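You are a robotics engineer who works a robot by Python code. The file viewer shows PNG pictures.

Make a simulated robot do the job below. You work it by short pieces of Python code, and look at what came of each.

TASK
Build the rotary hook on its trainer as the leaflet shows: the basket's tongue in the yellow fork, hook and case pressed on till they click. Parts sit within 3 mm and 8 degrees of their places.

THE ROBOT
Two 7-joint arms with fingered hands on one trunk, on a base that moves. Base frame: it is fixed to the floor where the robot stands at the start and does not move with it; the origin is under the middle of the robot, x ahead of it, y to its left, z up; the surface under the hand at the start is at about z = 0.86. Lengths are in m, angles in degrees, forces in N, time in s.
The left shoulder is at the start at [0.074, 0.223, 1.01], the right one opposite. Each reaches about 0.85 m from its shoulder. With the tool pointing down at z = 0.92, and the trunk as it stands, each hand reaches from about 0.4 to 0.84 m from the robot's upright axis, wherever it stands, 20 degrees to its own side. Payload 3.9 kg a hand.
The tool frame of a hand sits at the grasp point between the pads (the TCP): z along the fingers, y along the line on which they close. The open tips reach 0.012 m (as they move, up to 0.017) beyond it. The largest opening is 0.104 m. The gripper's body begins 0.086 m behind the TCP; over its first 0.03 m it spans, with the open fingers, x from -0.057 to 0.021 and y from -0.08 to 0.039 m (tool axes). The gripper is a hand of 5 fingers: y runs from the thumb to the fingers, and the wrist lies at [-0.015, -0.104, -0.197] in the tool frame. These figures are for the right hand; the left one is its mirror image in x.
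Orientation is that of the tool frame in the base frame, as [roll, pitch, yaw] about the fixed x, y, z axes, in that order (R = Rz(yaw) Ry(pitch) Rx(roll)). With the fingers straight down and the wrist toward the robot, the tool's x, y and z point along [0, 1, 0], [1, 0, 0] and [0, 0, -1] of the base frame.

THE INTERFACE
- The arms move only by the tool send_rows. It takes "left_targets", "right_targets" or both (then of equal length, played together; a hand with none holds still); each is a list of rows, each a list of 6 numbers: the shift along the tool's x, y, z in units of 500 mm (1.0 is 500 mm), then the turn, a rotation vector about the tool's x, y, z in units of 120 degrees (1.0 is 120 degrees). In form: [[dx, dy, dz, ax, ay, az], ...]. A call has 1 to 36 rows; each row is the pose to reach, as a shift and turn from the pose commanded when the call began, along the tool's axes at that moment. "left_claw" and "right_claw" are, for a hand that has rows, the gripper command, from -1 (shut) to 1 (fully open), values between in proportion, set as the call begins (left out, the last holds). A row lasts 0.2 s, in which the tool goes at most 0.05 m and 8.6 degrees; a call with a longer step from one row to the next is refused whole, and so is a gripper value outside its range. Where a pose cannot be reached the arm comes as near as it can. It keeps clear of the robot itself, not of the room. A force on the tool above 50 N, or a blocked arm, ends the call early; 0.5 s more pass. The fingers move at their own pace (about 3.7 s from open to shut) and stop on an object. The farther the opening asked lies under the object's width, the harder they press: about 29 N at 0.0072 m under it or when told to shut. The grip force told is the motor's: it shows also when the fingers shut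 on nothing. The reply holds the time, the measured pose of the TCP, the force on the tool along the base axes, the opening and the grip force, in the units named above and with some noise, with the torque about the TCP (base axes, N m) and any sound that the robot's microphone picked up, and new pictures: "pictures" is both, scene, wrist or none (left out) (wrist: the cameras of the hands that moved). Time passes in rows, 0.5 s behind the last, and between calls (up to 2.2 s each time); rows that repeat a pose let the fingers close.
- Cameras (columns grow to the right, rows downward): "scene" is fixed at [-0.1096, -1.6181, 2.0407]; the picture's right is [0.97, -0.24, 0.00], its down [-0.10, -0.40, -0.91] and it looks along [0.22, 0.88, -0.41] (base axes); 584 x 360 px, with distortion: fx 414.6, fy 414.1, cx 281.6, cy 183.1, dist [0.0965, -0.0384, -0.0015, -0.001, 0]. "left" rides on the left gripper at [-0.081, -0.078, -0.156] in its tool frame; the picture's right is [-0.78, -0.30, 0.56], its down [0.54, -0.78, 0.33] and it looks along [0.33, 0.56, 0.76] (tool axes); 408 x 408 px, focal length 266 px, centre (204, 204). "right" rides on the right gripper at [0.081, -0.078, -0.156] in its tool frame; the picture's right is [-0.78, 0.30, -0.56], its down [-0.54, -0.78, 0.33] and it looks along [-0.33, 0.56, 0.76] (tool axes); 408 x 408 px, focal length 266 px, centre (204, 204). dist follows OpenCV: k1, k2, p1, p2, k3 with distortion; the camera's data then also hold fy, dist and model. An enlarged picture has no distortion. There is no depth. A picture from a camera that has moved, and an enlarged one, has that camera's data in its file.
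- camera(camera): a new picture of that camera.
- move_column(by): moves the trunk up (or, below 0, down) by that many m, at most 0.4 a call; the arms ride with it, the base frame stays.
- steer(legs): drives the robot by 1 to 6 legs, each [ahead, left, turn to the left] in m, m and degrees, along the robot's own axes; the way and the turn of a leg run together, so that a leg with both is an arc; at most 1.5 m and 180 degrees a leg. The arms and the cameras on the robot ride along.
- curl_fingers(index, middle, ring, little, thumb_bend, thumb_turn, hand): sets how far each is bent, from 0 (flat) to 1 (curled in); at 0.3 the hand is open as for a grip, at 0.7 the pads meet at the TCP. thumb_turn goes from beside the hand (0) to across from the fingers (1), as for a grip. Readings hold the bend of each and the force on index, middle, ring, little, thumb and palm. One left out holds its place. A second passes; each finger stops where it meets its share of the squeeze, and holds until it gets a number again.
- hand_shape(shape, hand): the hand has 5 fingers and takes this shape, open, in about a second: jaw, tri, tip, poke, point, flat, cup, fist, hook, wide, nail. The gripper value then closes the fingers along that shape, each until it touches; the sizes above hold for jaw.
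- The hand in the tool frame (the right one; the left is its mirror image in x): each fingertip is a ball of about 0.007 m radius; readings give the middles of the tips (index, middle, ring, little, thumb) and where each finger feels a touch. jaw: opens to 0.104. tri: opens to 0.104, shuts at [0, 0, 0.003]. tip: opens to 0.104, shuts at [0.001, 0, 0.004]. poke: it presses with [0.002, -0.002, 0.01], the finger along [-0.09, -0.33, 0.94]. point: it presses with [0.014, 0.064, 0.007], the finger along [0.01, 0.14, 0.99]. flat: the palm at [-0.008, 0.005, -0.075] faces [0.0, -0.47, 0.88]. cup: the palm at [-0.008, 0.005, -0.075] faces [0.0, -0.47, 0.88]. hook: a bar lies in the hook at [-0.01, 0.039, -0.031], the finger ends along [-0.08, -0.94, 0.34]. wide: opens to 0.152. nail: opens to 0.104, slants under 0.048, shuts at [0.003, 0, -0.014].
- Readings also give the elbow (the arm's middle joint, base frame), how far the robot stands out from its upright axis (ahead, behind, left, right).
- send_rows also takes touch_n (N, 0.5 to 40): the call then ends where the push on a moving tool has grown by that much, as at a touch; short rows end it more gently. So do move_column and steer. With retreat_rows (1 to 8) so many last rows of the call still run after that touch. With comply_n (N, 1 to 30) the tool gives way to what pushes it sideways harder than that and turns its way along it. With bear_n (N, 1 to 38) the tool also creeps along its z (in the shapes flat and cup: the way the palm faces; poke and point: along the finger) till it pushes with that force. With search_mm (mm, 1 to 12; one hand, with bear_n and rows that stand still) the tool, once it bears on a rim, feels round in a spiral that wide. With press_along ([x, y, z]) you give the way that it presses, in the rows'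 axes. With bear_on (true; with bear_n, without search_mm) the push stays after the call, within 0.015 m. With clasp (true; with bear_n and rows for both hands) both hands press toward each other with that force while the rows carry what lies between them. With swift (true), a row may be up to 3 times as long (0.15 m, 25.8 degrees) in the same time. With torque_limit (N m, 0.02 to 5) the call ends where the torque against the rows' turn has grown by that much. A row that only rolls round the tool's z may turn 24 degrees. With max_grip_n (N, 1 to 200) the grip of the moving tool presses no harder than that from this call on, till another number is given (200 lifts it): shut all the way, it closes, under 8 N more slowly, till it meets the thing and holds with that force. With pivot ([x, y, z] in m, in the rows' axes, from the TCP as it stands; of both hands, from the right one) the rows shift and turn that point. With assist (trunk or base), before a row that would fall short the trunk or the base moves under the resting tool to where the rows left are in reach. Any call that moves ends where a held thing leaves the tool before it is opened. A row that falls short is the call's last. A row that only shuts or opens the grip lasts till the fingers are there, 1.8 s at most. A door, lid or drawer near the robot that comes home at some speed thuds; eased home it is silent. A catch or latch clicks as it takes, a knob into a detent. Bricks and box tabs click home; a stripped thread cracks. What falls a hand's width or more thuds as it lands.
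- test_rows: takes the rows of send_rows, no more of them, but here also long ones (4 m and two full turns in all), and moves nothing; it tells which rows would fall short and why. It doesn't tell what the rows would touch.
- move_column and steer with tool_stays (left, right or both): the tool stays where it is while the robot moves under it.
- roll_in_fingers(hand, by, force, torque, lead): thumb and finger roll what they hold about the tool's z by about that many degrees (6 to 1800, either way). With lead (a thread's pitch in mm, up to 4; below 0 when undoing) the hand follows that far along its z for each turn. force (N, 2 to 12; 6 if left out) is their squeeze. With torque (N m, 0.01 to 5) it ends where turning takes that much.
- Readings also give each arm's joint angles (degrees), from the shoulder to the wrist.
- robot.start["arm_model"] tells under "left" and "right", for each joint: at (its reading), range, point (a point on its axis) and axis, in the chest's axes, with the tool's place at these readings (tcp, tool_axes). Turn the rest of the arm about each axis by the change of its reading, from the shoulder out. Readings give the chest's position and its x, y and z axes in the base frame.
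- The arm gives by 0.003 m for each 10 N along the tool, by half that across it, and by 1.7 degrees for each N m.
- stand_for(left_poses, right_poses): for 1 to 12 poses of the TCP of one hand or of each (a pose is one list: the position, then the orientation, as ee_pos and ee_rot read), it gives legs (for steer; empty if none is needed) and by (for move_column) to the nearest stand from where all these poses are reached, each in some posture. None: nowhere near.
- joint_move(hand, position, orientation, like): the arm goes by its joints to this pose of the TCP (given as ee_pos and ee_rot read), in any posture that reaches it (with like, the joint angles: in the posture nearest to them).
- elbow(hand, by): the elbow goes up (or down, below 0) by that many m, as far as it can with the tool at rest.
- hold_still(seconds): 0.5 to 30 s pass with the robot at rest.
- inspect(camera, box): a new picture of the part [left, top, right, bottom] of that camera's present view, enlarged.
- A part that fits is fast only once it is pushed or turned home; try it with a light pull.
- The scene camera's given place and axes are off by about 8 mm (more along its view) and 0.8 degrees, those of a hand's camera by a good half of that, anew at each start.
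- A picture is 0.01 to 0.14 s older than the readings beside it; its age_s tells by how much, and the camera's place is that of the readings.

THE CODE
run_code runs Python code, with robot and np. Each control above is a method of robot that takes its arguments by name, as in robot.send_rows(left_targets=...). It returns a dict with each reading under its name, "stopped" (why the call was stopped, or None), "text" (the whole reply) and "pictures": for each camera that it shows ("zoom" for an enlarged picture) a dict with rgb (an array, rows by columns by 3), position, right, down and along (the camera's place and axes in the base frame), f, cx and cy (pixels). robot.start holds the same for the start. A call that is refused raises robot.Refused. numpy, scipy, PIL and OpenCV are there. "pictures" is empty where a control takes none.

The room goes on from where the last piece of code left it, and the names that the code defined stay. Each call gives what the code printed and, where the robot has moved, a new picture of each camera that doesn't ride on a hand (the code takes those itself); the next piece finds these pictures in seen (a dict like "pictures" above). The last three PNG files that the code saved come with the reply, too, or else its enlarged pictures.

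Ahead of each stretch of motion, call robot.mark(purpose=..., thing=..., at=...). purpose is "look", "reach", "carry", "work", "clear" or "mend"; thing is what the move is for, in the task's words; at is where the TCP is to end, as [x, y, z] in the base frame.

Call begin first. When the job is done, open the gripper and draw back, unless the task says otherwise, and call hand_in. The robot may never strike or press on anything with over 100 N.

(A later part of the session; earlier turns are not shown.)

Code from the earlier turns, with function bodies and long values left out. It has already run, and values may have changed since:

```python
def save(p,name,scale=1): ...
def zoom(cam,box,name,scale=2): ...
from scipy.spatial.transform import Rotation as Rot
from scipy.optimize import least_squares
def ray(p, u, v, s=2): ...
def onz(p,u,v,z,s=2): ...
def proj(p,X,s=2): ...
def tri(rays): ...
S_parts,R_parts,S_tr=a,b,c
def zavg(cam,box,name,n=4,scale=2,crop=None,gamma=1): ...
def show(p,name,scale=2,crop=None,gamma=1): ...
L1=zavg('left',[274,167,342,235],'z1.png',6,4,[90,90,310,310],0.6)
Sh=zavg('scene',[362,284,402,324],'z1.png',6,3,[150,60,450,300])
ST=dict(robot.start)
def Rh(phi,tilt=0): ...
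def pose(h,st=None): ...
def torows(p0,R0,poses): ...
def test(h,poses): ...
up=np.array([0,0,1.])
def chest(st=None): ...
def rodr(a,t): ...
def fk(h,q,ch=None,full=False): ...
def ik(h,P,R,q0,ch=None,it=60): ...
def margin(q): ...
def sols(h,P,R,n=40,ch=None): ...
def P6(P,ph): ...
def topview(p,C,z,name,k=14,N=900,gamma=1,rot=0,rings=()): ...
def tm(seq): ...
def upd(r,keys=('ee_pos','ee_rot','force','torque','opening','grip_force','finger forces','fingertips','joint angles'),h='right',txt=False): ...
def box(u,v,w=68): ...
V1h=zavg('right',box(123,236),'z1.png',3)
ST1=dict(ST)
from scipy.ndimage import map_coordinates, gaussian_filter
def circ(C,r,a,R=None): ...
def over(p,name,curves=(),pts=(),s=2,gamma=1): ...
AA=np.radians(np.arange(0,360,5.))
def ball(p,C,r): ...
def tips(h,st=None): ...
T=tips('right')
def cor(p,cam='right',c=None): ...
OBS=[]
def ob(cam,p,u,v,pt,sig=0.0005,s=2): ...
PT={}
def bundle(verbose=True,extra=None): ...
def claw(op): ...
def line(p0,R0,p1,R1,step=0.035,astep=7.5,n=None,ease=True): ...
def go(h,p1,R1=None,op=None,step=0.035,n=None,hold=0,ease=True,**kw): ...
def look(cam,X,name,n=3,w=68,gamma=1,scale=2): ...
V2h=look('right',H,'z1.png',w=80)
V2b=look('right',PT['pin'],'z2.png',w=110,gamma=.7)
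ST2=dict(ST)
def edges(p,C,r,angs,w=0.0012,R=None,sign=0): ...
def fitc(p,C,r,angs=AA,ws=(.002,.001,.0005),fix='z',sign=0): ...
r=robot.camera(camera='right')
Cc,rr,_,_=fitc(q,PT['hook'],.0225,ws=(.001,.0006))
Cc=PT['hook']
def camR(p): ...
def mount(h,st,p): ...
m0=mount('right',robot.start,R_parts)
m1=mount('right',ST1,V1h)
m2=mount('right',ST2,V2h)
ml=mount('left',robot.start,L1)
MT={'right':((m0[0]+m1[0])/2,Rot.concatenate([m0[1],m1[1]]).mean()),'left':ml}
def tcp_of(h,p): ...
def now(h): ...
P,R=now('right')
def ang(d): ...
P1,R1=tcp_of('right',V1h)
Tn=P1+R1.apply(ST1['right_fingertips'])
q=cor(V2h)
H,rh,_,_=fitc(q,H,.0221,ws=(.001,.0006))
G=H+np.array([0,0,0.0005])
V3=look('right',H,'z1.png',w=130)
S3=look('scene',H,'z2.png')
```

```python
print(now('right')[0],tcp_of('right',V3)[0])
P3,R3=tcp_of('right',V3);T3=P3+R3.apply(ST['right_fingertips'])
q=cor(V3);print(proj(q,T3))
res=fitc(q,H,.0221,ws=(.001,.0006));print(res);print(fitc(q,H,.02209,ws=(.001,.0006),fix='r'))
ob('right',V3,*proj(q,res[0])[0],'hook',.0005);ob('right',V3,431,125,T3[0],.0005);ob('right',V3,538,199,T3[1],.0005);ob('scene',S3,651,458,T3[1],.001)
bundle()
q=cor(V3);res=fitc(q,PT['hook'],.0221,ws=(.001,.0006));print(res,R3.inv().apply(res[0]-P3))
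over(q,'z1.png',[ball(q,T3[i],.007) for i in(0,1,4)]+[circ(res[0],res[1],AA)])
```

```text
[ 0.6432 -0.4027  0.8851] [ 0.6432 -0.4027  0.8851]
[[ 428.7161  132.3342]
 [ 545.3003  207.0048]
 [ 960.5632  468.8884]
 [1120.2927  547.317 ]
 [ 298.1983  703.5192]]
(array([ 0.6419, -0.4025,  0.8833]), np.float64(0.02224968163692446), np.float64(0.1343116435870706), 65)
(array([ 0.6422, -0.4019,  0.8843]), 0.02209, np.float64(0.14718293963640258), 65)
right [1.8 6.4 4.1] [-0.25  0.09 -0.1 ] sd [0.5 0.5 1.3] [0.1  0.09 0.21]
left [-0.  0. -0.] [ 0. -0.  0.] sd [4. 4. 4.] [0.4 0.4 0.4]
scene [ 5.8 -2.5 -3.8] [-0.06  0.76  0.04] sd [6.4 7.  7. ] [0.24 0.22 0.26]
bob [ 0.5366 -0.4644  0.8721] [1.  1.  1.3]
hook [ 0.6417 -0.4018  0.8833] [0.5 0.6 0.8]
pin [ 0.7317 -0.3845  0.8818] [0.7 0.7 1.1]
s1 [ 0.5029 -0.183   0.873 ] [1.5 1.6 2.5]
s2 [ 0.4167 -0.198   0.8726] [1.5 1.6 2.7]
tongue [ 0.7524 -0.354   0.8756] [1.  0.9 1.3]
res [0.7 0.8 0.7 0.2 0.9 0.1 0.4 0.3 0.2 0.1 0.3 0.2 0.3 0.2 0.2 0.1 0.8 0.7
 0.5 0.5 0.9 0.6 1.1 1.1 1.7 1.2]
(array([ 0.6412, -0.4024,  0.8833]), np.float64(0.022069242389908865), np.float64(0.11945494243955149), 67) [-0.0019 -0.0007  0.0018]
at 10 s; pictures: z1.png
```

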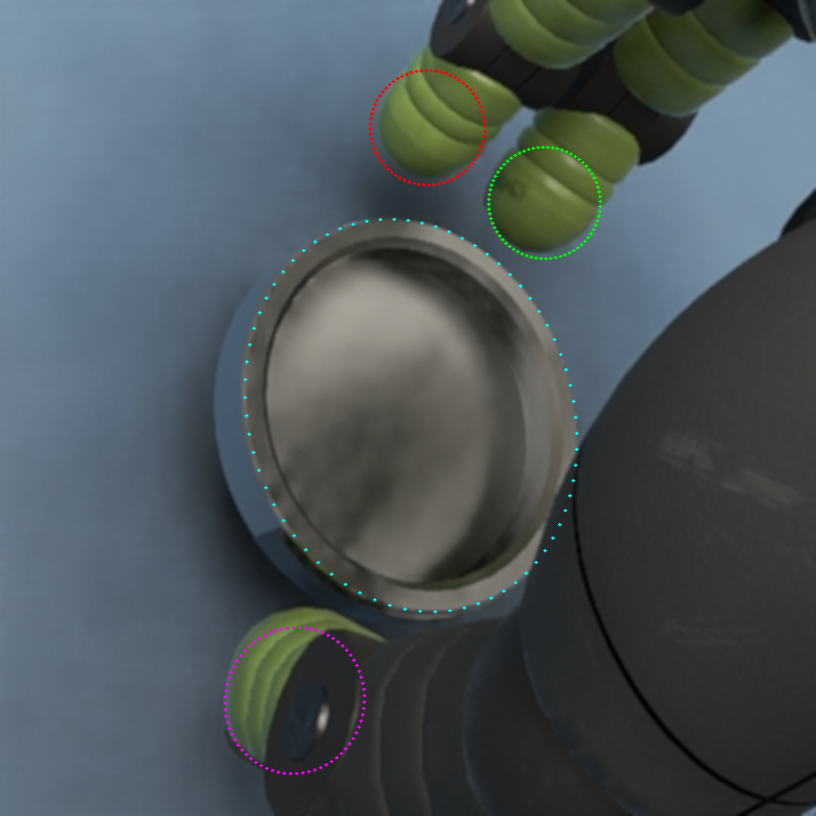

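```python
def rel(h,rows,op=None,claw_=None,**kw):
    a={h+'_targets':[[r[0]/.5,r[1]/.5,r[2]/.5]+[x/120 for x in (list(r[3:]) or [0,0,0])] for r in rows]}
    if op is not None:a[h+'_claw']=claw(op)
    if claw_ is not None:a[h+'_claw']=claw_
    return upd(robot.send_rows(**a,**kw),h=h)
r=rel('right',[[-.0016,0,.0017]]*5,claw_=-1,max_grip_n=20)
P,R=now('right');print(P)
V4=look('right',H,'z1.png',w=130);S4=look('scene',H,'z2.png')
q=cor(V4);res=fitc(q,PT['hook'],.0221,ws=(.0015,.001,.0006));print(res,R.inv().apply(res[0]-P))
```

```text
t 11.7 stopped: None
   ee_pos [0.6405, -0.4036, 0.8825]
   ee_rot [179.9, 0.0, 13.9]
   force [0.8, 0.6, -0.3]
   torque [0.02, -0.02, 0.01]
   opening 0.0362
   grip_force 13.6
   finger forces [10.2, 7.8, 0.0, 0.0, 17.9, 0.0]
   fingertips [[0.0088, 0.0244, 0.0043], [-0.0089, 0.0237, 0.0027], [-0.0247, -0.0075, -0.0601], [-0.0367, -0.0073, -0.0661], [0.0004, -0.027, 0.0027]]
   joint angles [119.0, 42.1, -104.4, 71.5, 66.0, -98.7, 101.0]
  * left_mean force [0.06, -0.05, 0.06]
  * right_mean force [0.02, 0.11, 0.09]
  * right_touch [[0.0075, 0.0203, 0.0033], [-0.0076, 0.02, 0.0026], None, None, [-0.0003, -0.0227, 0.0022]]
  * right joints allow a turn about the tool's z of [50.0, -150.0]
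[ 0.6418 -0.4025  0.8827]
(array([ 0.6421, -0.4021,  0.8833]), np.float64(0.02231001731042044), np.float64(0.09572028249830132), 56) [ 0.0005 -0.0003 -0.0006]
at 12 s; pictures: scene, z1.png, z2.png
```

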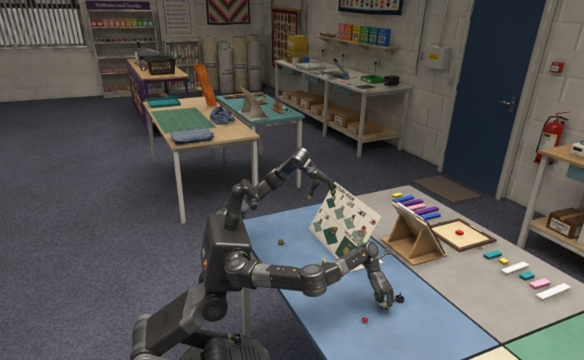

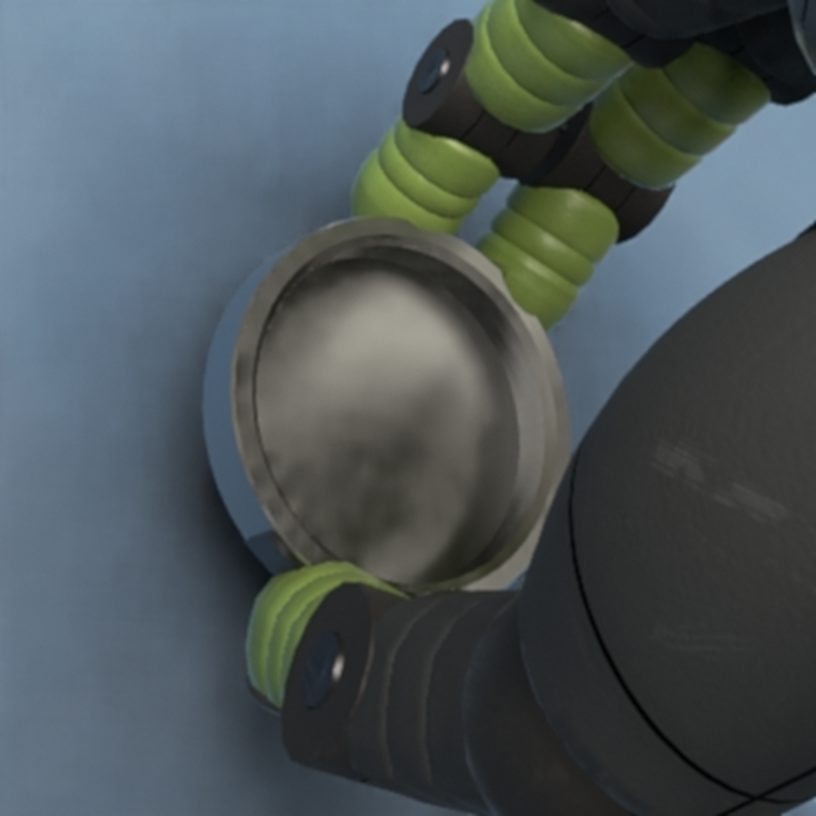

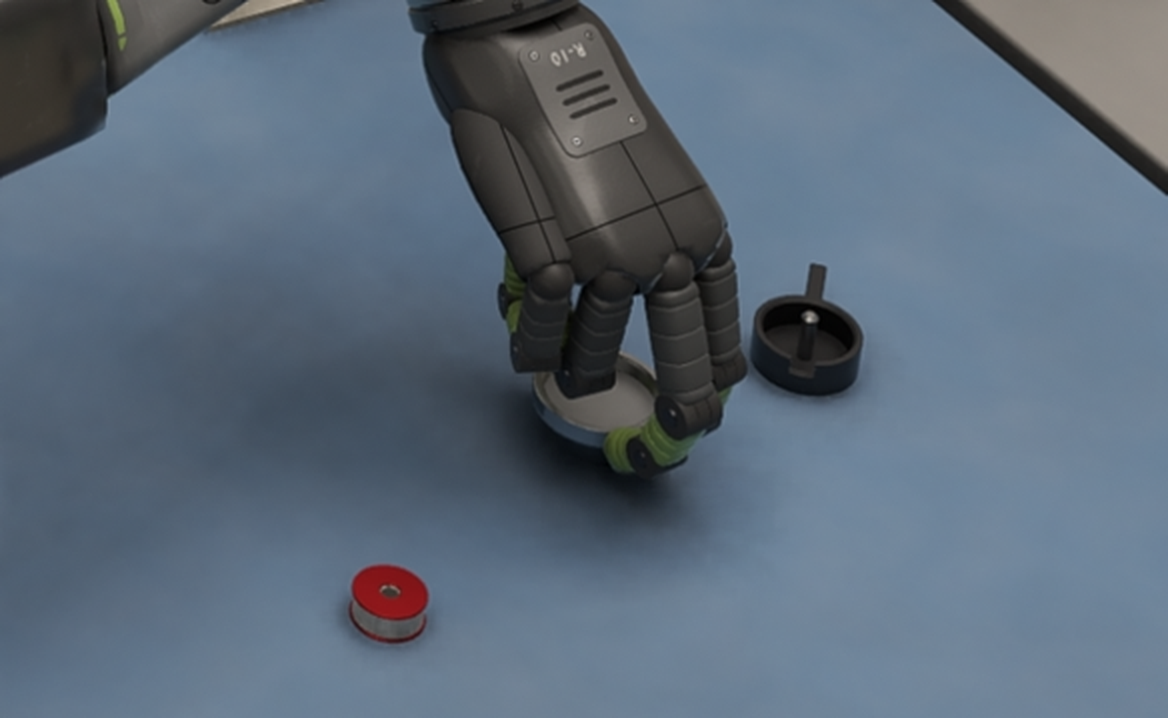

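```python
def fitpose(p,C,R,model,ws=(.001,.0006,.0004),fixz=False):
    # model: (r,dz,angles,sign); circles about the part's axis (R's z up)
    C=np.array(C,float)
    for w in ws:
        Es=[edges(p,C+R.apply([0,0,dz]),r,a,w,R,sg) for r,dz,a,sg in model]
        def f(x):
            R2=R*Rot.from_rotvec([x[3],x[4],0]);C2=C+x[:3];n=R2.apply([0,0,1]);out=[]
            for (r,dz,a,sg),E in zip(model,Es):
                c=C2+n*dz
                for u,v in E:
                    o,d=ray(p,u,v,1);X=o+d*((c-o)@n)/(d@n);out.append((np.linalg.norm(X-c)-r)*1e3)
            return np.r_[out,x[2]*(1e5 if fixz else 0)]
        s=least_squares(f,np.zeros(5),loss='soft_l1',f_scale=.05,x_scale=[1e-3]*3+[.03]*2)
        C=C+s.x[:3];R=R*Rot.from_rotvec([s.x[3],s.x[4],0])
    return C,R,np.median(np.abs(s.fun)),len(s.fun)
def A_(a,b,st=4): return np.radians(np.arange(a,b,st*1.))
I=Rot.identity()
q=cor(V2h);Cc,ro,_,_=fitc(q,PT['hook'],.0221,ws=(.001,.0006));print(ro,fitc(q,Cc,.0200,ws=(.0004,.0003),sign=1))
for p in(V2h,V3,V4):
    q=cor(p);C0=fitc(q,PT['hook'],.0200,A_(-170,80),ws=(.001,.0006),sign=1,fix='both')[0]
    mod=[(ro,0,A_(-170,80),0),(.0200,0,A_(-170,80),1)]
    Cc,Rc,e,n=fitpose(q,C0,I,mod);print(Cc,np.degrees(Rc.as_rotvec()),e,n)
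over(q,'z1.png',[circ(Cc,ro,AA,Rc),circ(Cc,.02,AA,Rc)])
q=cor(S_tr,'scene');zs=(PT['s1'][2]+PT['s2'][2])/2
sc=np.array([onz(q,*uv,zs) for uv in[(899,561),(695,621),(564,462),(762,408)]]);print(sc,sc.mean(0),ang(sc[0]+sc[3]-sc[1]-sc[2]),ang(sc[2]+sc[3]-sc[0]-sc[1])-90,np.linalg.norm(sc[0]-sc[1]),np.linalg.norm(sc[2]-sc[1]))
TC=sc.mean(0)
def zon(p,u,v,xy,s=2):
    return tri([ray(p,u,v,s),(np.r_[xy[:2],0],up)])
print('shaft top',zon(q,733,427,TC))
ex=np.array([np.cos(np.radians(10)),np.sin(np.radians(10)),0]);ey=np.cross(up,ex)
print('fork top',zon(q,824,366,TC+.035*ex-.0063*ey),zon(q,807,348,TC+.035*ex+.0063*ey))
print('cone top',zon(q,732,451,TC))
```

```text
0.02203015313822352 (array([ 0.642 , -0.4014,  0.8833]), np.float64(0.019927248246141307), np.float64(0.017777714328853084), 72)
[ 0.6419 -0.4016  0.8828] [-0.1337  0.0873 -0.0001] 0.03421665603289478 125
[ 0.6411 -0.4027  0.8828] [-0.1949  0.0647  0.    ] 0.055278905283565744 111
[ 0.6423 -0.402   0.8839] [ 0.0026 -0.1706  0.    ] 0.06141639087427209 103
[[ 0.5032 -0.1827  0.8728]
 [ 0.4168 -0.1983  0.8728]
 [ 0.3984 -0.0924  0.8728]
 [ 0.485  -0.0774  0.8728]] [ 0.4508 -0.1377  0.8728] 10.025446085773941 9.80372717974376 0.08780279787381108 0.1074313572329981
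shaft top (array([ 0.4508, -0.1377,  0.9118]), [np.float64(8.251791138302297e-05), np.float64(8.251791138300293e-05)])
fork top (array([ 0.4863, -0.1378,  0.9337]), [np.float64(0.0001025654115988255), np.float64(0.00010256541159871967)]) (array([ 0.484 , -0.1253,  0.9339]), [np.float64(0.0002160272384780768), np.float64(0.00021602723847812775)])
cone top (array([ 0.4508, -0.1377,  0.9007]), [np.float64(4.9086686763774664e-05), np.float64(4.90866867639373e-05)])
at 12 s; pictures: z1.png
```

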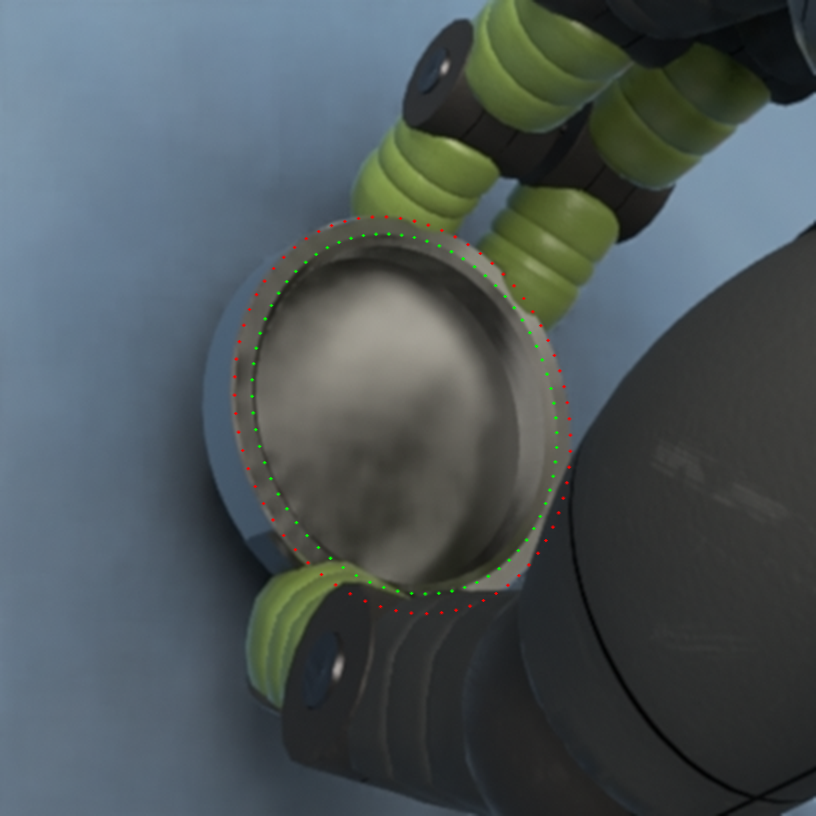

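```python
def sm(t): t=np.clip(t,0,1);return t*t*(3-2*t)
def trap(t,a=.15):
    t=np.clip(t,0,1);v=1/(1-a)
    return np.where(t<a,v*t*t/(2*a),np.where(t>1-a,1-v*(1-t)**2/(2*a),v*(t-a/2)))
def head(R): y=R.apply([0,1,0]);return ang(y)
def arc(h,p1,ph1,ztop,n,nl=2,nup=8,nd=0,ndown=6,ph0=None):
    p0,R0=pose(h);ph0=head(R0) if ph0 is None else ph0;p1=np.array(p1,float);out=[]
    err=(Rh(ph0).inv()*R0).as_rotvec()
    for i in range(1,n+1):
        s=float(trap((i-nl)/(n-nl-nd)))
        p=p0+(p1-p0)*s
        p[2]=p0[2]+(ztop-p0[2])*sm(i/nup)+(p1[2]-ztop)*sm((i-(n-ndown))/ndown)
        out.append((p,Rh(ph0+(ph1-ph0)*s)*Rot.from_rotvec(err*(1-s))))
    return out
P,R=now('right')
ps=arc('right',[TC[0],TC[1],0.975],127.6,0.975,33,nl=2,nup=8)
rows=torows(P,R,ps);t=robot.test_rows(right_targets=rows)['text'];print(t)
if t.startswith('every'):
    robot.mark(purpose='carry',thing='hook',at=[float(TC[0]),float(TC[1]),0.922])
    upd(robot.send_rows(right_targets=rows))
```

```text
right hand would fall short: row 28, 29, 30, 31, 32, 33 (row 28: joint 3, 7 at its end (1 is at the shoulder); short by 0.006 m and 114.0 degrees; another posture of the arm reaches the last pose; with assist the robot looks for a place from which the rows are in reach)
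right fingertips at the last pose, as now bent (base frame): [[0.427, -0.123, 0.969], [0.442, -0.113, 0.97], [0.473, -0.128, 1.033], [0.482, -0.121, 1.039], [0.466, -0.159, 0.97]]
at 12 s; pictures: scene
```

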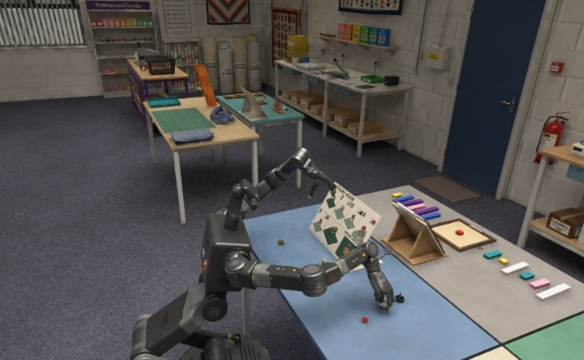

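```python
P,R=now('right');print(P,R.as_euler('xyz',degrees=True))
SHT=np.r_[TC[:2],.9118]
V5=look('right',(P+SHT)/2,'z1.png',w=200);V5h=look('right',P,None,w=100);V5s=look('right',SHT,'z2.png');S5=look('scene',SHT+.02*up,'z3.png');ST5=dict(ST)
print(proj(cor(V5s),SHT))
```

```text
[ 0.6418 -0.4025  0.8827] [-179.9373    0.0284   14.0369]
[[  404.8805 26698.6174]]
at 12 s; pictures: z1.png, z2.png, z3.png
```

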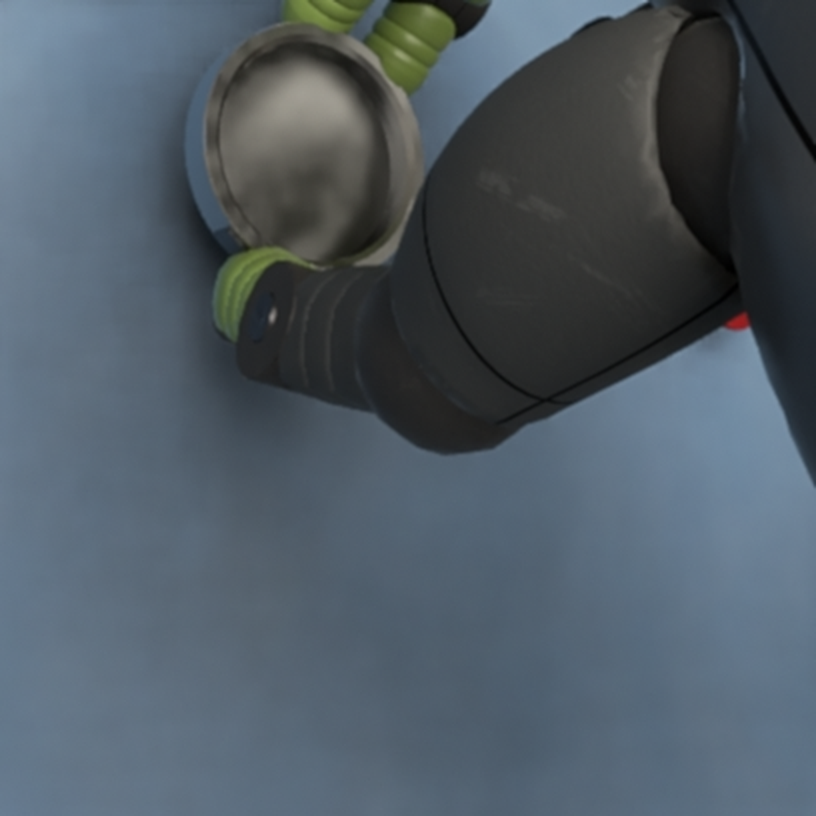

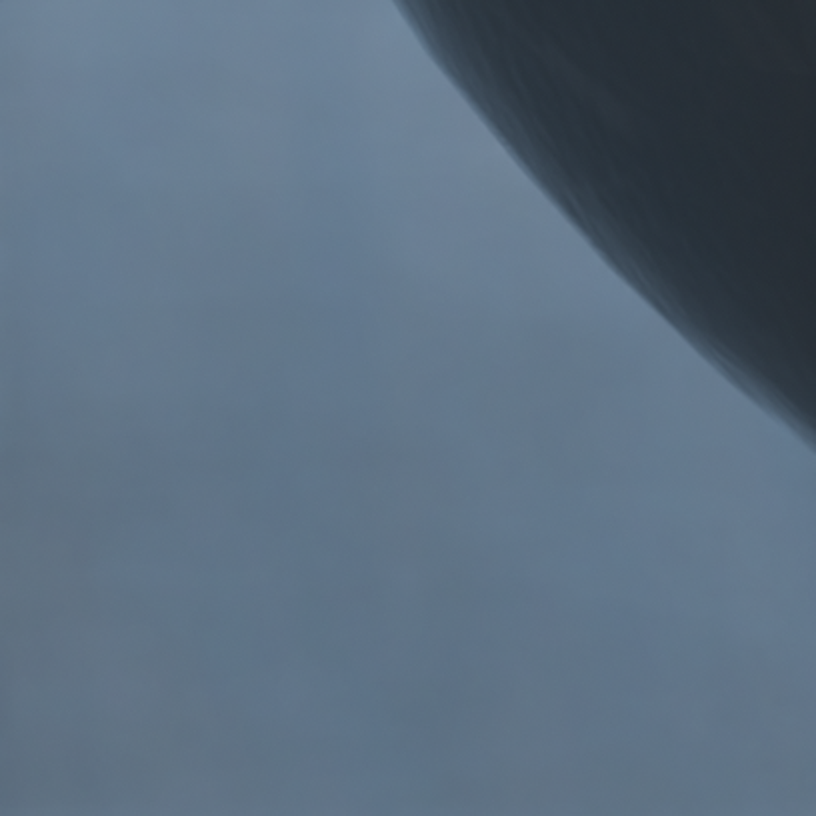

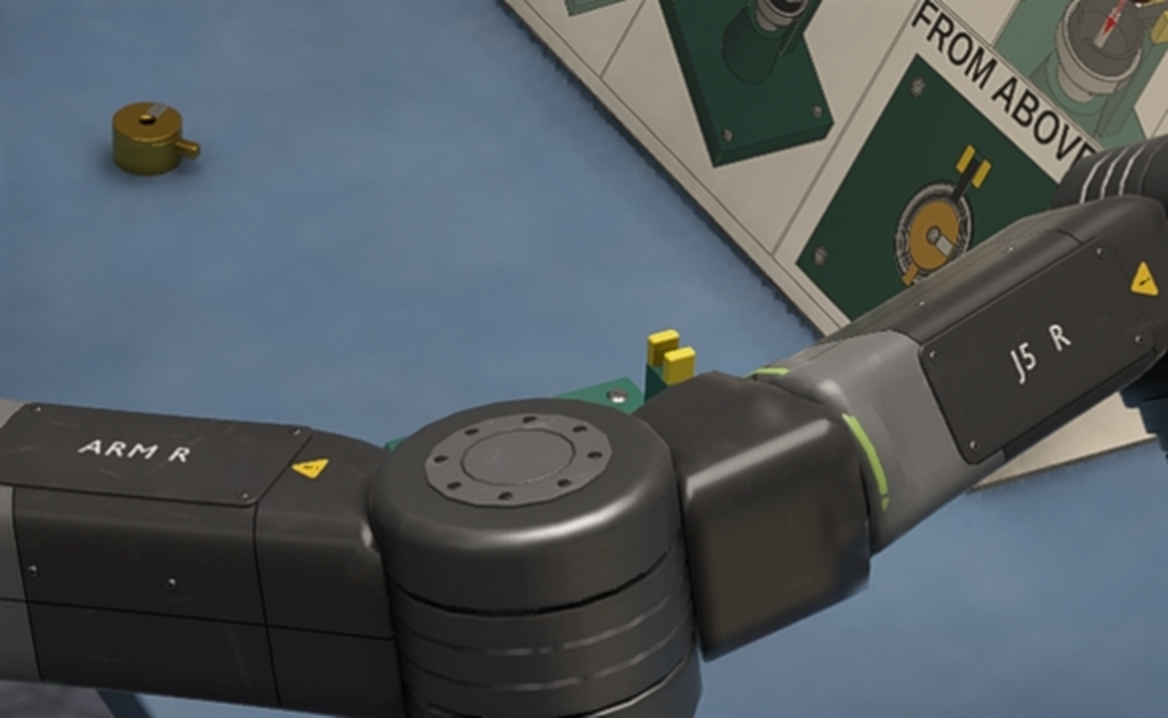

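```python
S_case=S5
def torows(p0,R0,poses):
    out=[];prev=np.zeros(3)
    for p,R in poses:
        v=(R0.inv()*R).as_rotvec();a=np.linalg.norm(v)
        if a>1e-6:
            v2=v*(a-2*np.pi)/a
            if np.linalg.norm(v2-prev)<np.linalg.norm(v-prev): v=v2
        prev=v;out.append(list(map(float,np.r_[R0.inv().apply(np.array(p)-p0)/0.5,np.degrees(v)/120])))
    return out
rows=torows(P,R,ps);t=robot.test_rows(right_targets=rows)['text'];print(t);print(np.abs(np.diff(np.array(rows)[:,5])).max()*120)
if t.startswith('every'):
    robot.mark(purpose='carry',thing='hook',at=[float(TC[0]),float(TC[1]),0.922])
    upd(robot.send_rows(right_targets=rows))
```

```text
every row is in reach
right fingertips at the last pose, as now bent (base frame): [[0.427, -0.123, 0.969], [0.442, -0.113, 0.97], [0.473, -0.128, 1.033], [0.482, -0.121, 1.039], [0.466, -0.159, 0.97]]
7.725357530044645
t 18.7 stopped: None
   ee_pos [0.4488, -0.1385, 0.9729]
   ee_rot [179.9, 0.2, -142.4]
   force [0.2, -0.1, -1.1]
   torque [0.01, -0.01, -0.02]
   opening 0.0348
   grip_force 20.0
   finger forces [10.1, 8.7, 0.1, 0.0, 18.8, 0.0]
   fingertips [[0.0088, 0.0244, 0.0043], [-0.0087, 0.0234, 0.002], [-0.0253, -0.0044, -0.0666], [-0.0371, -0.0059, -0.0707], [0.0004, -0.027, 0.0027]]
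   joint angles [114.8, 40.7, -78.1, 89.6, 135.4, -97.3, -67.4]
  * right_touch [[0.0076, 0.0212, 0.0034], [-0.0072, 0.0203, 0.0041], None, None, [-0.0004, -0.0231, 0.0032]]
  * right joints allow a turn about the tool's z of [200.0, -100.0]
at 19 s; pictures: scene
```

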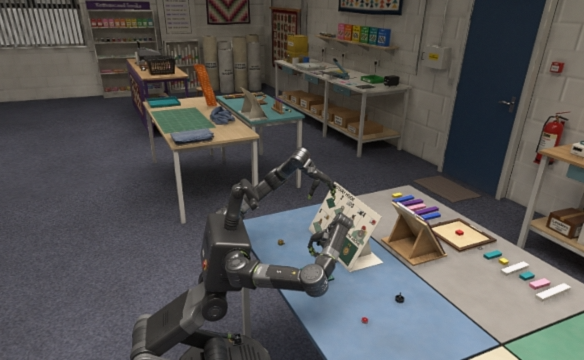

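```python
P,R=now('right');print(P,R.as_euler('xyz',degrees=True))
V5=look('right',SHT-.02*up,'z1.png',w=200,scale=2.4);V5h=look('right',P,'z3.png',w=100);V5s=look('right',SHT,'z2.png');ST5=dict(ST)
print(proj(cor(V5s),SHT))
```

```text
[ 0.4495 -0.1389  0.974 ] [-179.9498    0.3118 -142.5858]
[[411.3169 406.8561]]
at 19 s; pictures: z1.png, z3.png, z2.png
```

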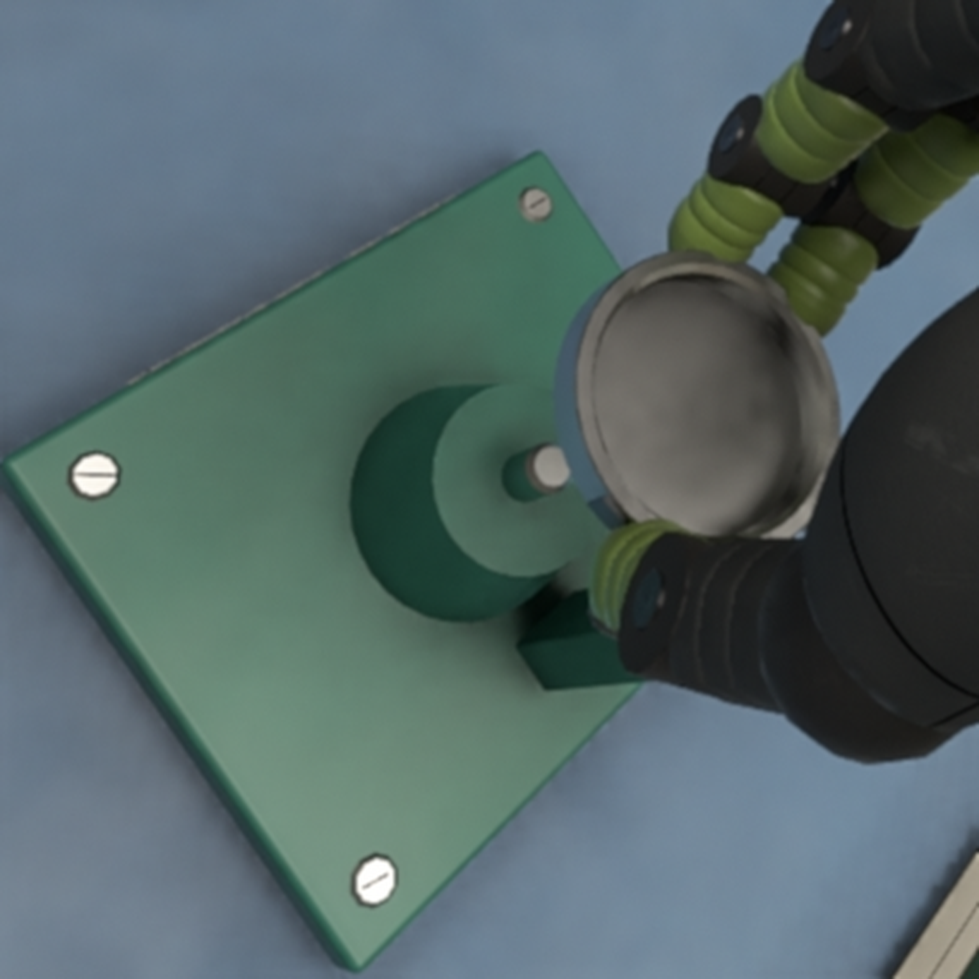

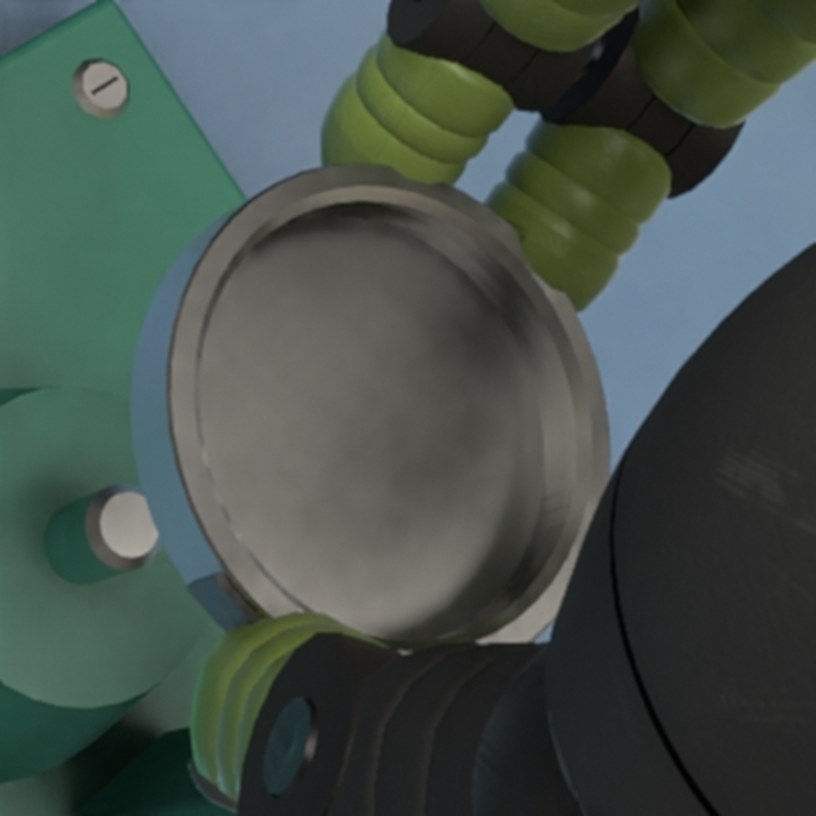

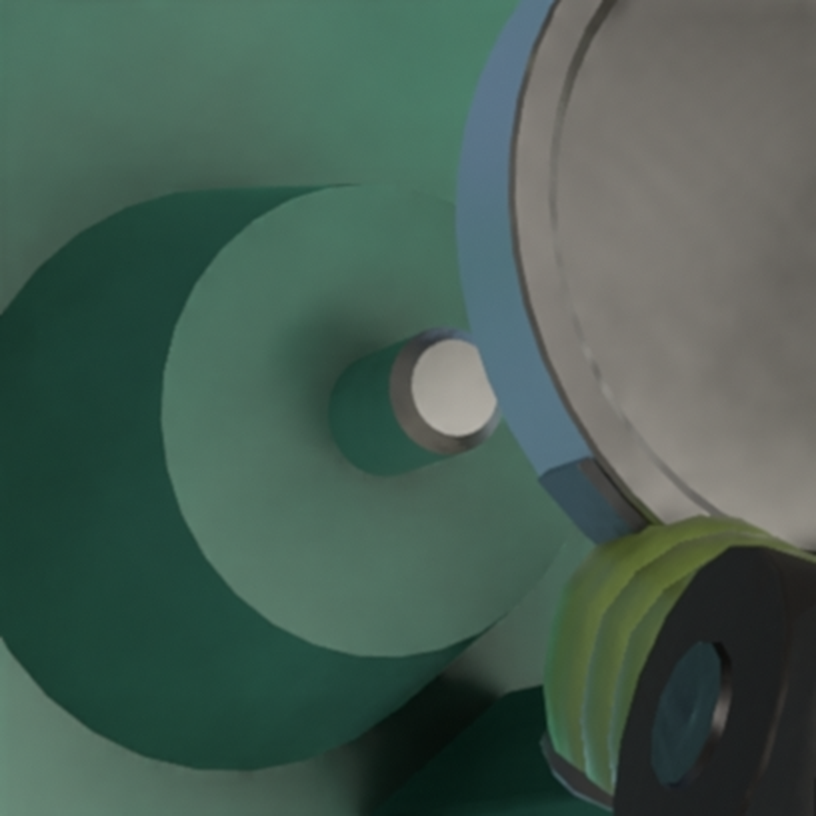

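```python
ob('right',V5,376,881,'s1',.0005,2.4);ob('right',V5,95,474,'s2',.0005,2.4);ob('right',V5,537,203,'s3',.0005,2.4);ob('right',V5s,455,387,'shaft',.0005)
ob('scene',S_tr,564,461,'s3',.0007);ob('scene',S_tr,733,427,'shaft',.0007)
def extra(P):
    return np.r_[(P['s1'][2]-P['s2'][2])/2e-4,(P['s3'][2]-P['s2'][2])/2e-4,((P['s1']+P['s3'])/2-P['shaft'])[:2]/2e-4]
bundle(extra=extra)
print(np.linalg.norm(PT['s1']-PT['s2']),np.linalg.norm(PT['s3']-PT['s2']),ang(PT['s1']-PT['s2']),ang(PT['s3']-PT['s2'])-90)
q=cor(V5)
for z in(PT['s1'][2],):
    s_=[onz(q,*uv,z,2.4) for uv in[(376,881),(95,474),(537,203)]];print(s_,(s_[0]+s_[2])/2,np.linalg.norm(s_[0]-s_[1]),np.linalg.norm(s_[2]-s_[1]),ang(s_[0]-s_[1]),ang(s_[2]-s_[1])-90)
print(onz(cor(V5s),455,387,PT['shaft'][2]))
q=cor(V2h);Cc,ro,_,_=fitc(q,PT['hook'],.0221,ws=(.001,.0006));print('ro',ro)
for p,a0 in[(V4,-170),(V5h,-170+204)]:
    q=cor(p);P,R=tcp_of('right',p)
    C0=fitc(q,P+R.apply([.0005,-.0003,-.001]),.0220,A_(a0,a0+250),ws=(.001,.0006),fix='both')[0]
    Cc,Rc,e,n=fitpose(q,C0,I,[(.022,0,A_(a0,a0+250,3),0)]);print(Cc,np.degrees(Rc.as_rotvec()),e,n,R.inv().apply(Cc-P),R.inv().apply(Rc.apply(up)))
over(q,'z1.png',[circ(Cc,.022,AA,Rc),circ(Cc,.02,AA,Rc)])
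print('strip',ang(onz(cor(V5s),596,456,Cc[2]-.001)-Cc))
```

```text
right [1.9 6.7 2.3] [-0.19  0.01  0.09] sd [0.5 0.5 0.7] [0.1  0.09 0.12]
left [-0.  0. -0.] [-0. -0.  0.] sd [4. 4. 4.] [0.4 0.4 0.4]
scene [  3.8   0.7 -11. ] [0.13 0.8  0.11] sd [5.7 6.4 3.6] [0.19 0.17 0.18]
bob [ 0.5366 -0.4636  0.8714] [0.9 0.9 1.2]
hook [ 0.642  -0.4011  0.8833] [0.4 0.5 0.8]
pin [ 0.7326 -0.3839  0.8817] [0.5 0.5 1. ]
s1 [ 0.5036 -0.1806  0.8729] [0.6 0.6 1.5]
s2 [ 0.4166 -0.1957  0.8729] [0.4 0.5 1.5]
s3 [ 0.3984 -0.089   0.8729] [0.5 1.  1.5]
shaft [ 0.451  -0.1348  0.9119] [0.4 0.8 1.6]
tongue [ 0.7535 -0.3531  0.8755] [0.8 0.6 1.3]
res [0.6 0.8 1.6 0.3 0.9 0.3 0.7 0.4 0.4 0.2 0.3 0.2 0.7 0.2 0.5 0.4 1.3 0.5
 0.3 1.  0.8 0.4 1.5 0.8 1.8 1.3 0.3 0.4 0.3 0.2 0.4 0.2]
0.08821743636916517 0.10826603157388347 9.846555252454978 9.700634301441355
[array([ 0.5037, -0.1805,  0.8729]), array([ 0.4166, -0.1955,  0.8729]), array([ 0.3983, -0.0891,  0.8729])] [ 0.451  -0.1348  0.8729] 0.08837465476123511 0.10803734213402667 9.762677781397073 9.762868509460631
[ 0.451  -0.1347  0.9119]
ro 0.02216467060351721
[ 0.6431 -0.4003  0.8855] [-0.7526  0.0874  0.0035] 0.03167667617791706 64 [ 0.0018 -0.0019 -0.0029] [ 0.0042 -0.0135 -0.9999]
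[ 0.4496 -0.1415  0.9766] [ 0.2387 -0.2044 -0.0012] 0.03342035168570068 76 [ 0.0015 -0.0021 -0.0026] [-0.0001 -0.002  -1.    ]
strip -78.50430047493077
at 19 s; pictures: z1.png
```

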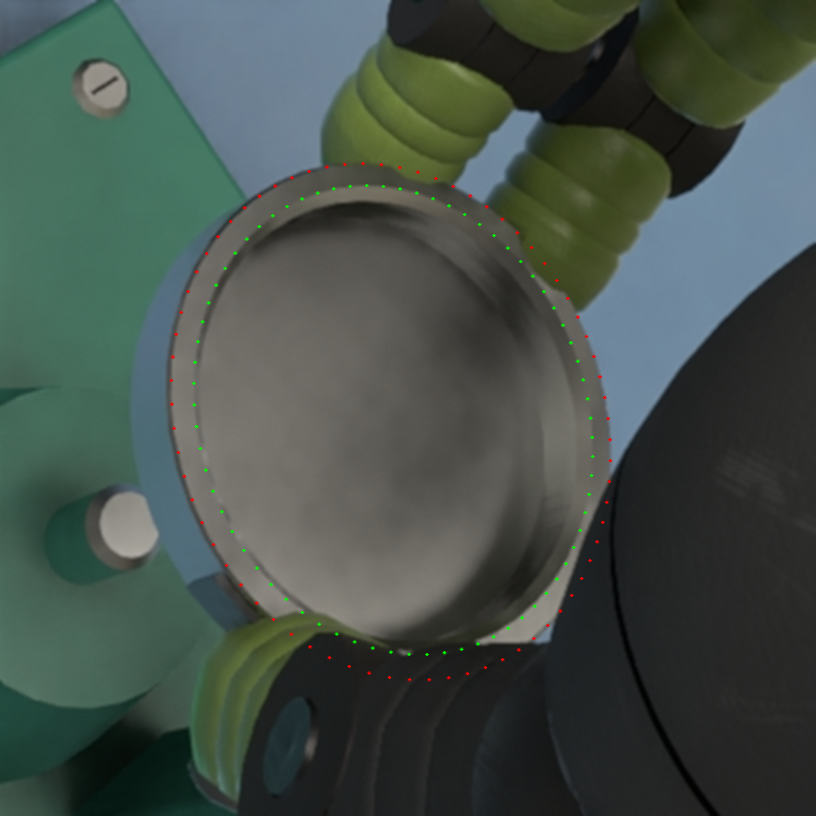

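```python
SHT=PT['shaft'].copy();FK=9.78
hin=np.array([.0008,-.0012,-.0012]);Rt=Rh(126.5)
G=SHT+.0255*up-Rt.apply(hin);print(G)
robot.mark(purpose='carry',thing='hook',at=list(map(float,G)))
go('right',G,Rt,step=.012)
P,R=now('right');print(P,R.as_euler('xyz',degrees=True))
V6=look('right',SHT-.02*up,'z1.png',w=230,scale=2.4);V6h=look('right',P,None,w=100)
V6a=look('right',PT['s1'],'z2.png');V6b=look('right',PT['s2'],'z3.png')
print(proj(cor(V6a),PT['s1']),proj(cor(V6b),PT['s2']),proj(cor(V6),PT['s3'],2.4))
```

```text
[ 0.4509 -0.1334  0.9362]
t 20.1 stopped: None
   ee_pos [0.4494, -0.1318, 0.9351]
   ee_rot [-179.8, -0.3, -143.2]
   force [-0.3, -0.1, -0.6]
   torque [0.0, 0.02, 0.04]
   opening 0.0343
   grip_force 19.8
   finger forces [10.6, 8.5, 0.0, 0.0, 18.8, 0.0]
   fingertips [[0.0088, 0.0244, 0.0043], [-0.0084, 0.0232, 0.0028], [-0.0253, -0.0044, -0.0666], [-0.0371, -0.0059, -0.0707], [0.0004, -0.027, 0.0027]]
   joint angles [110.7, 41.1, -78.9, 92.2, 132.0, -93.8, -67.8]
  * right_touch [[0.0082, 0.0203, 0.0043], [-0.0074, 0.0203, 0.0039], None, None, [-0.0001, -0.0224, 0.0035]]
  * right joints allow a turn about the tool's z of [260.0, -100.0]
[ 0.4516 -0.1314  0.936 ] [-179.8489   -0.236  -143.189 ]
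[[405.314 412.704]] [[413.6716 414.3764]] [[509.1146 219.626 ]]
at 20 s; pictures: scene, z1.png, z2.png, z3.png
```

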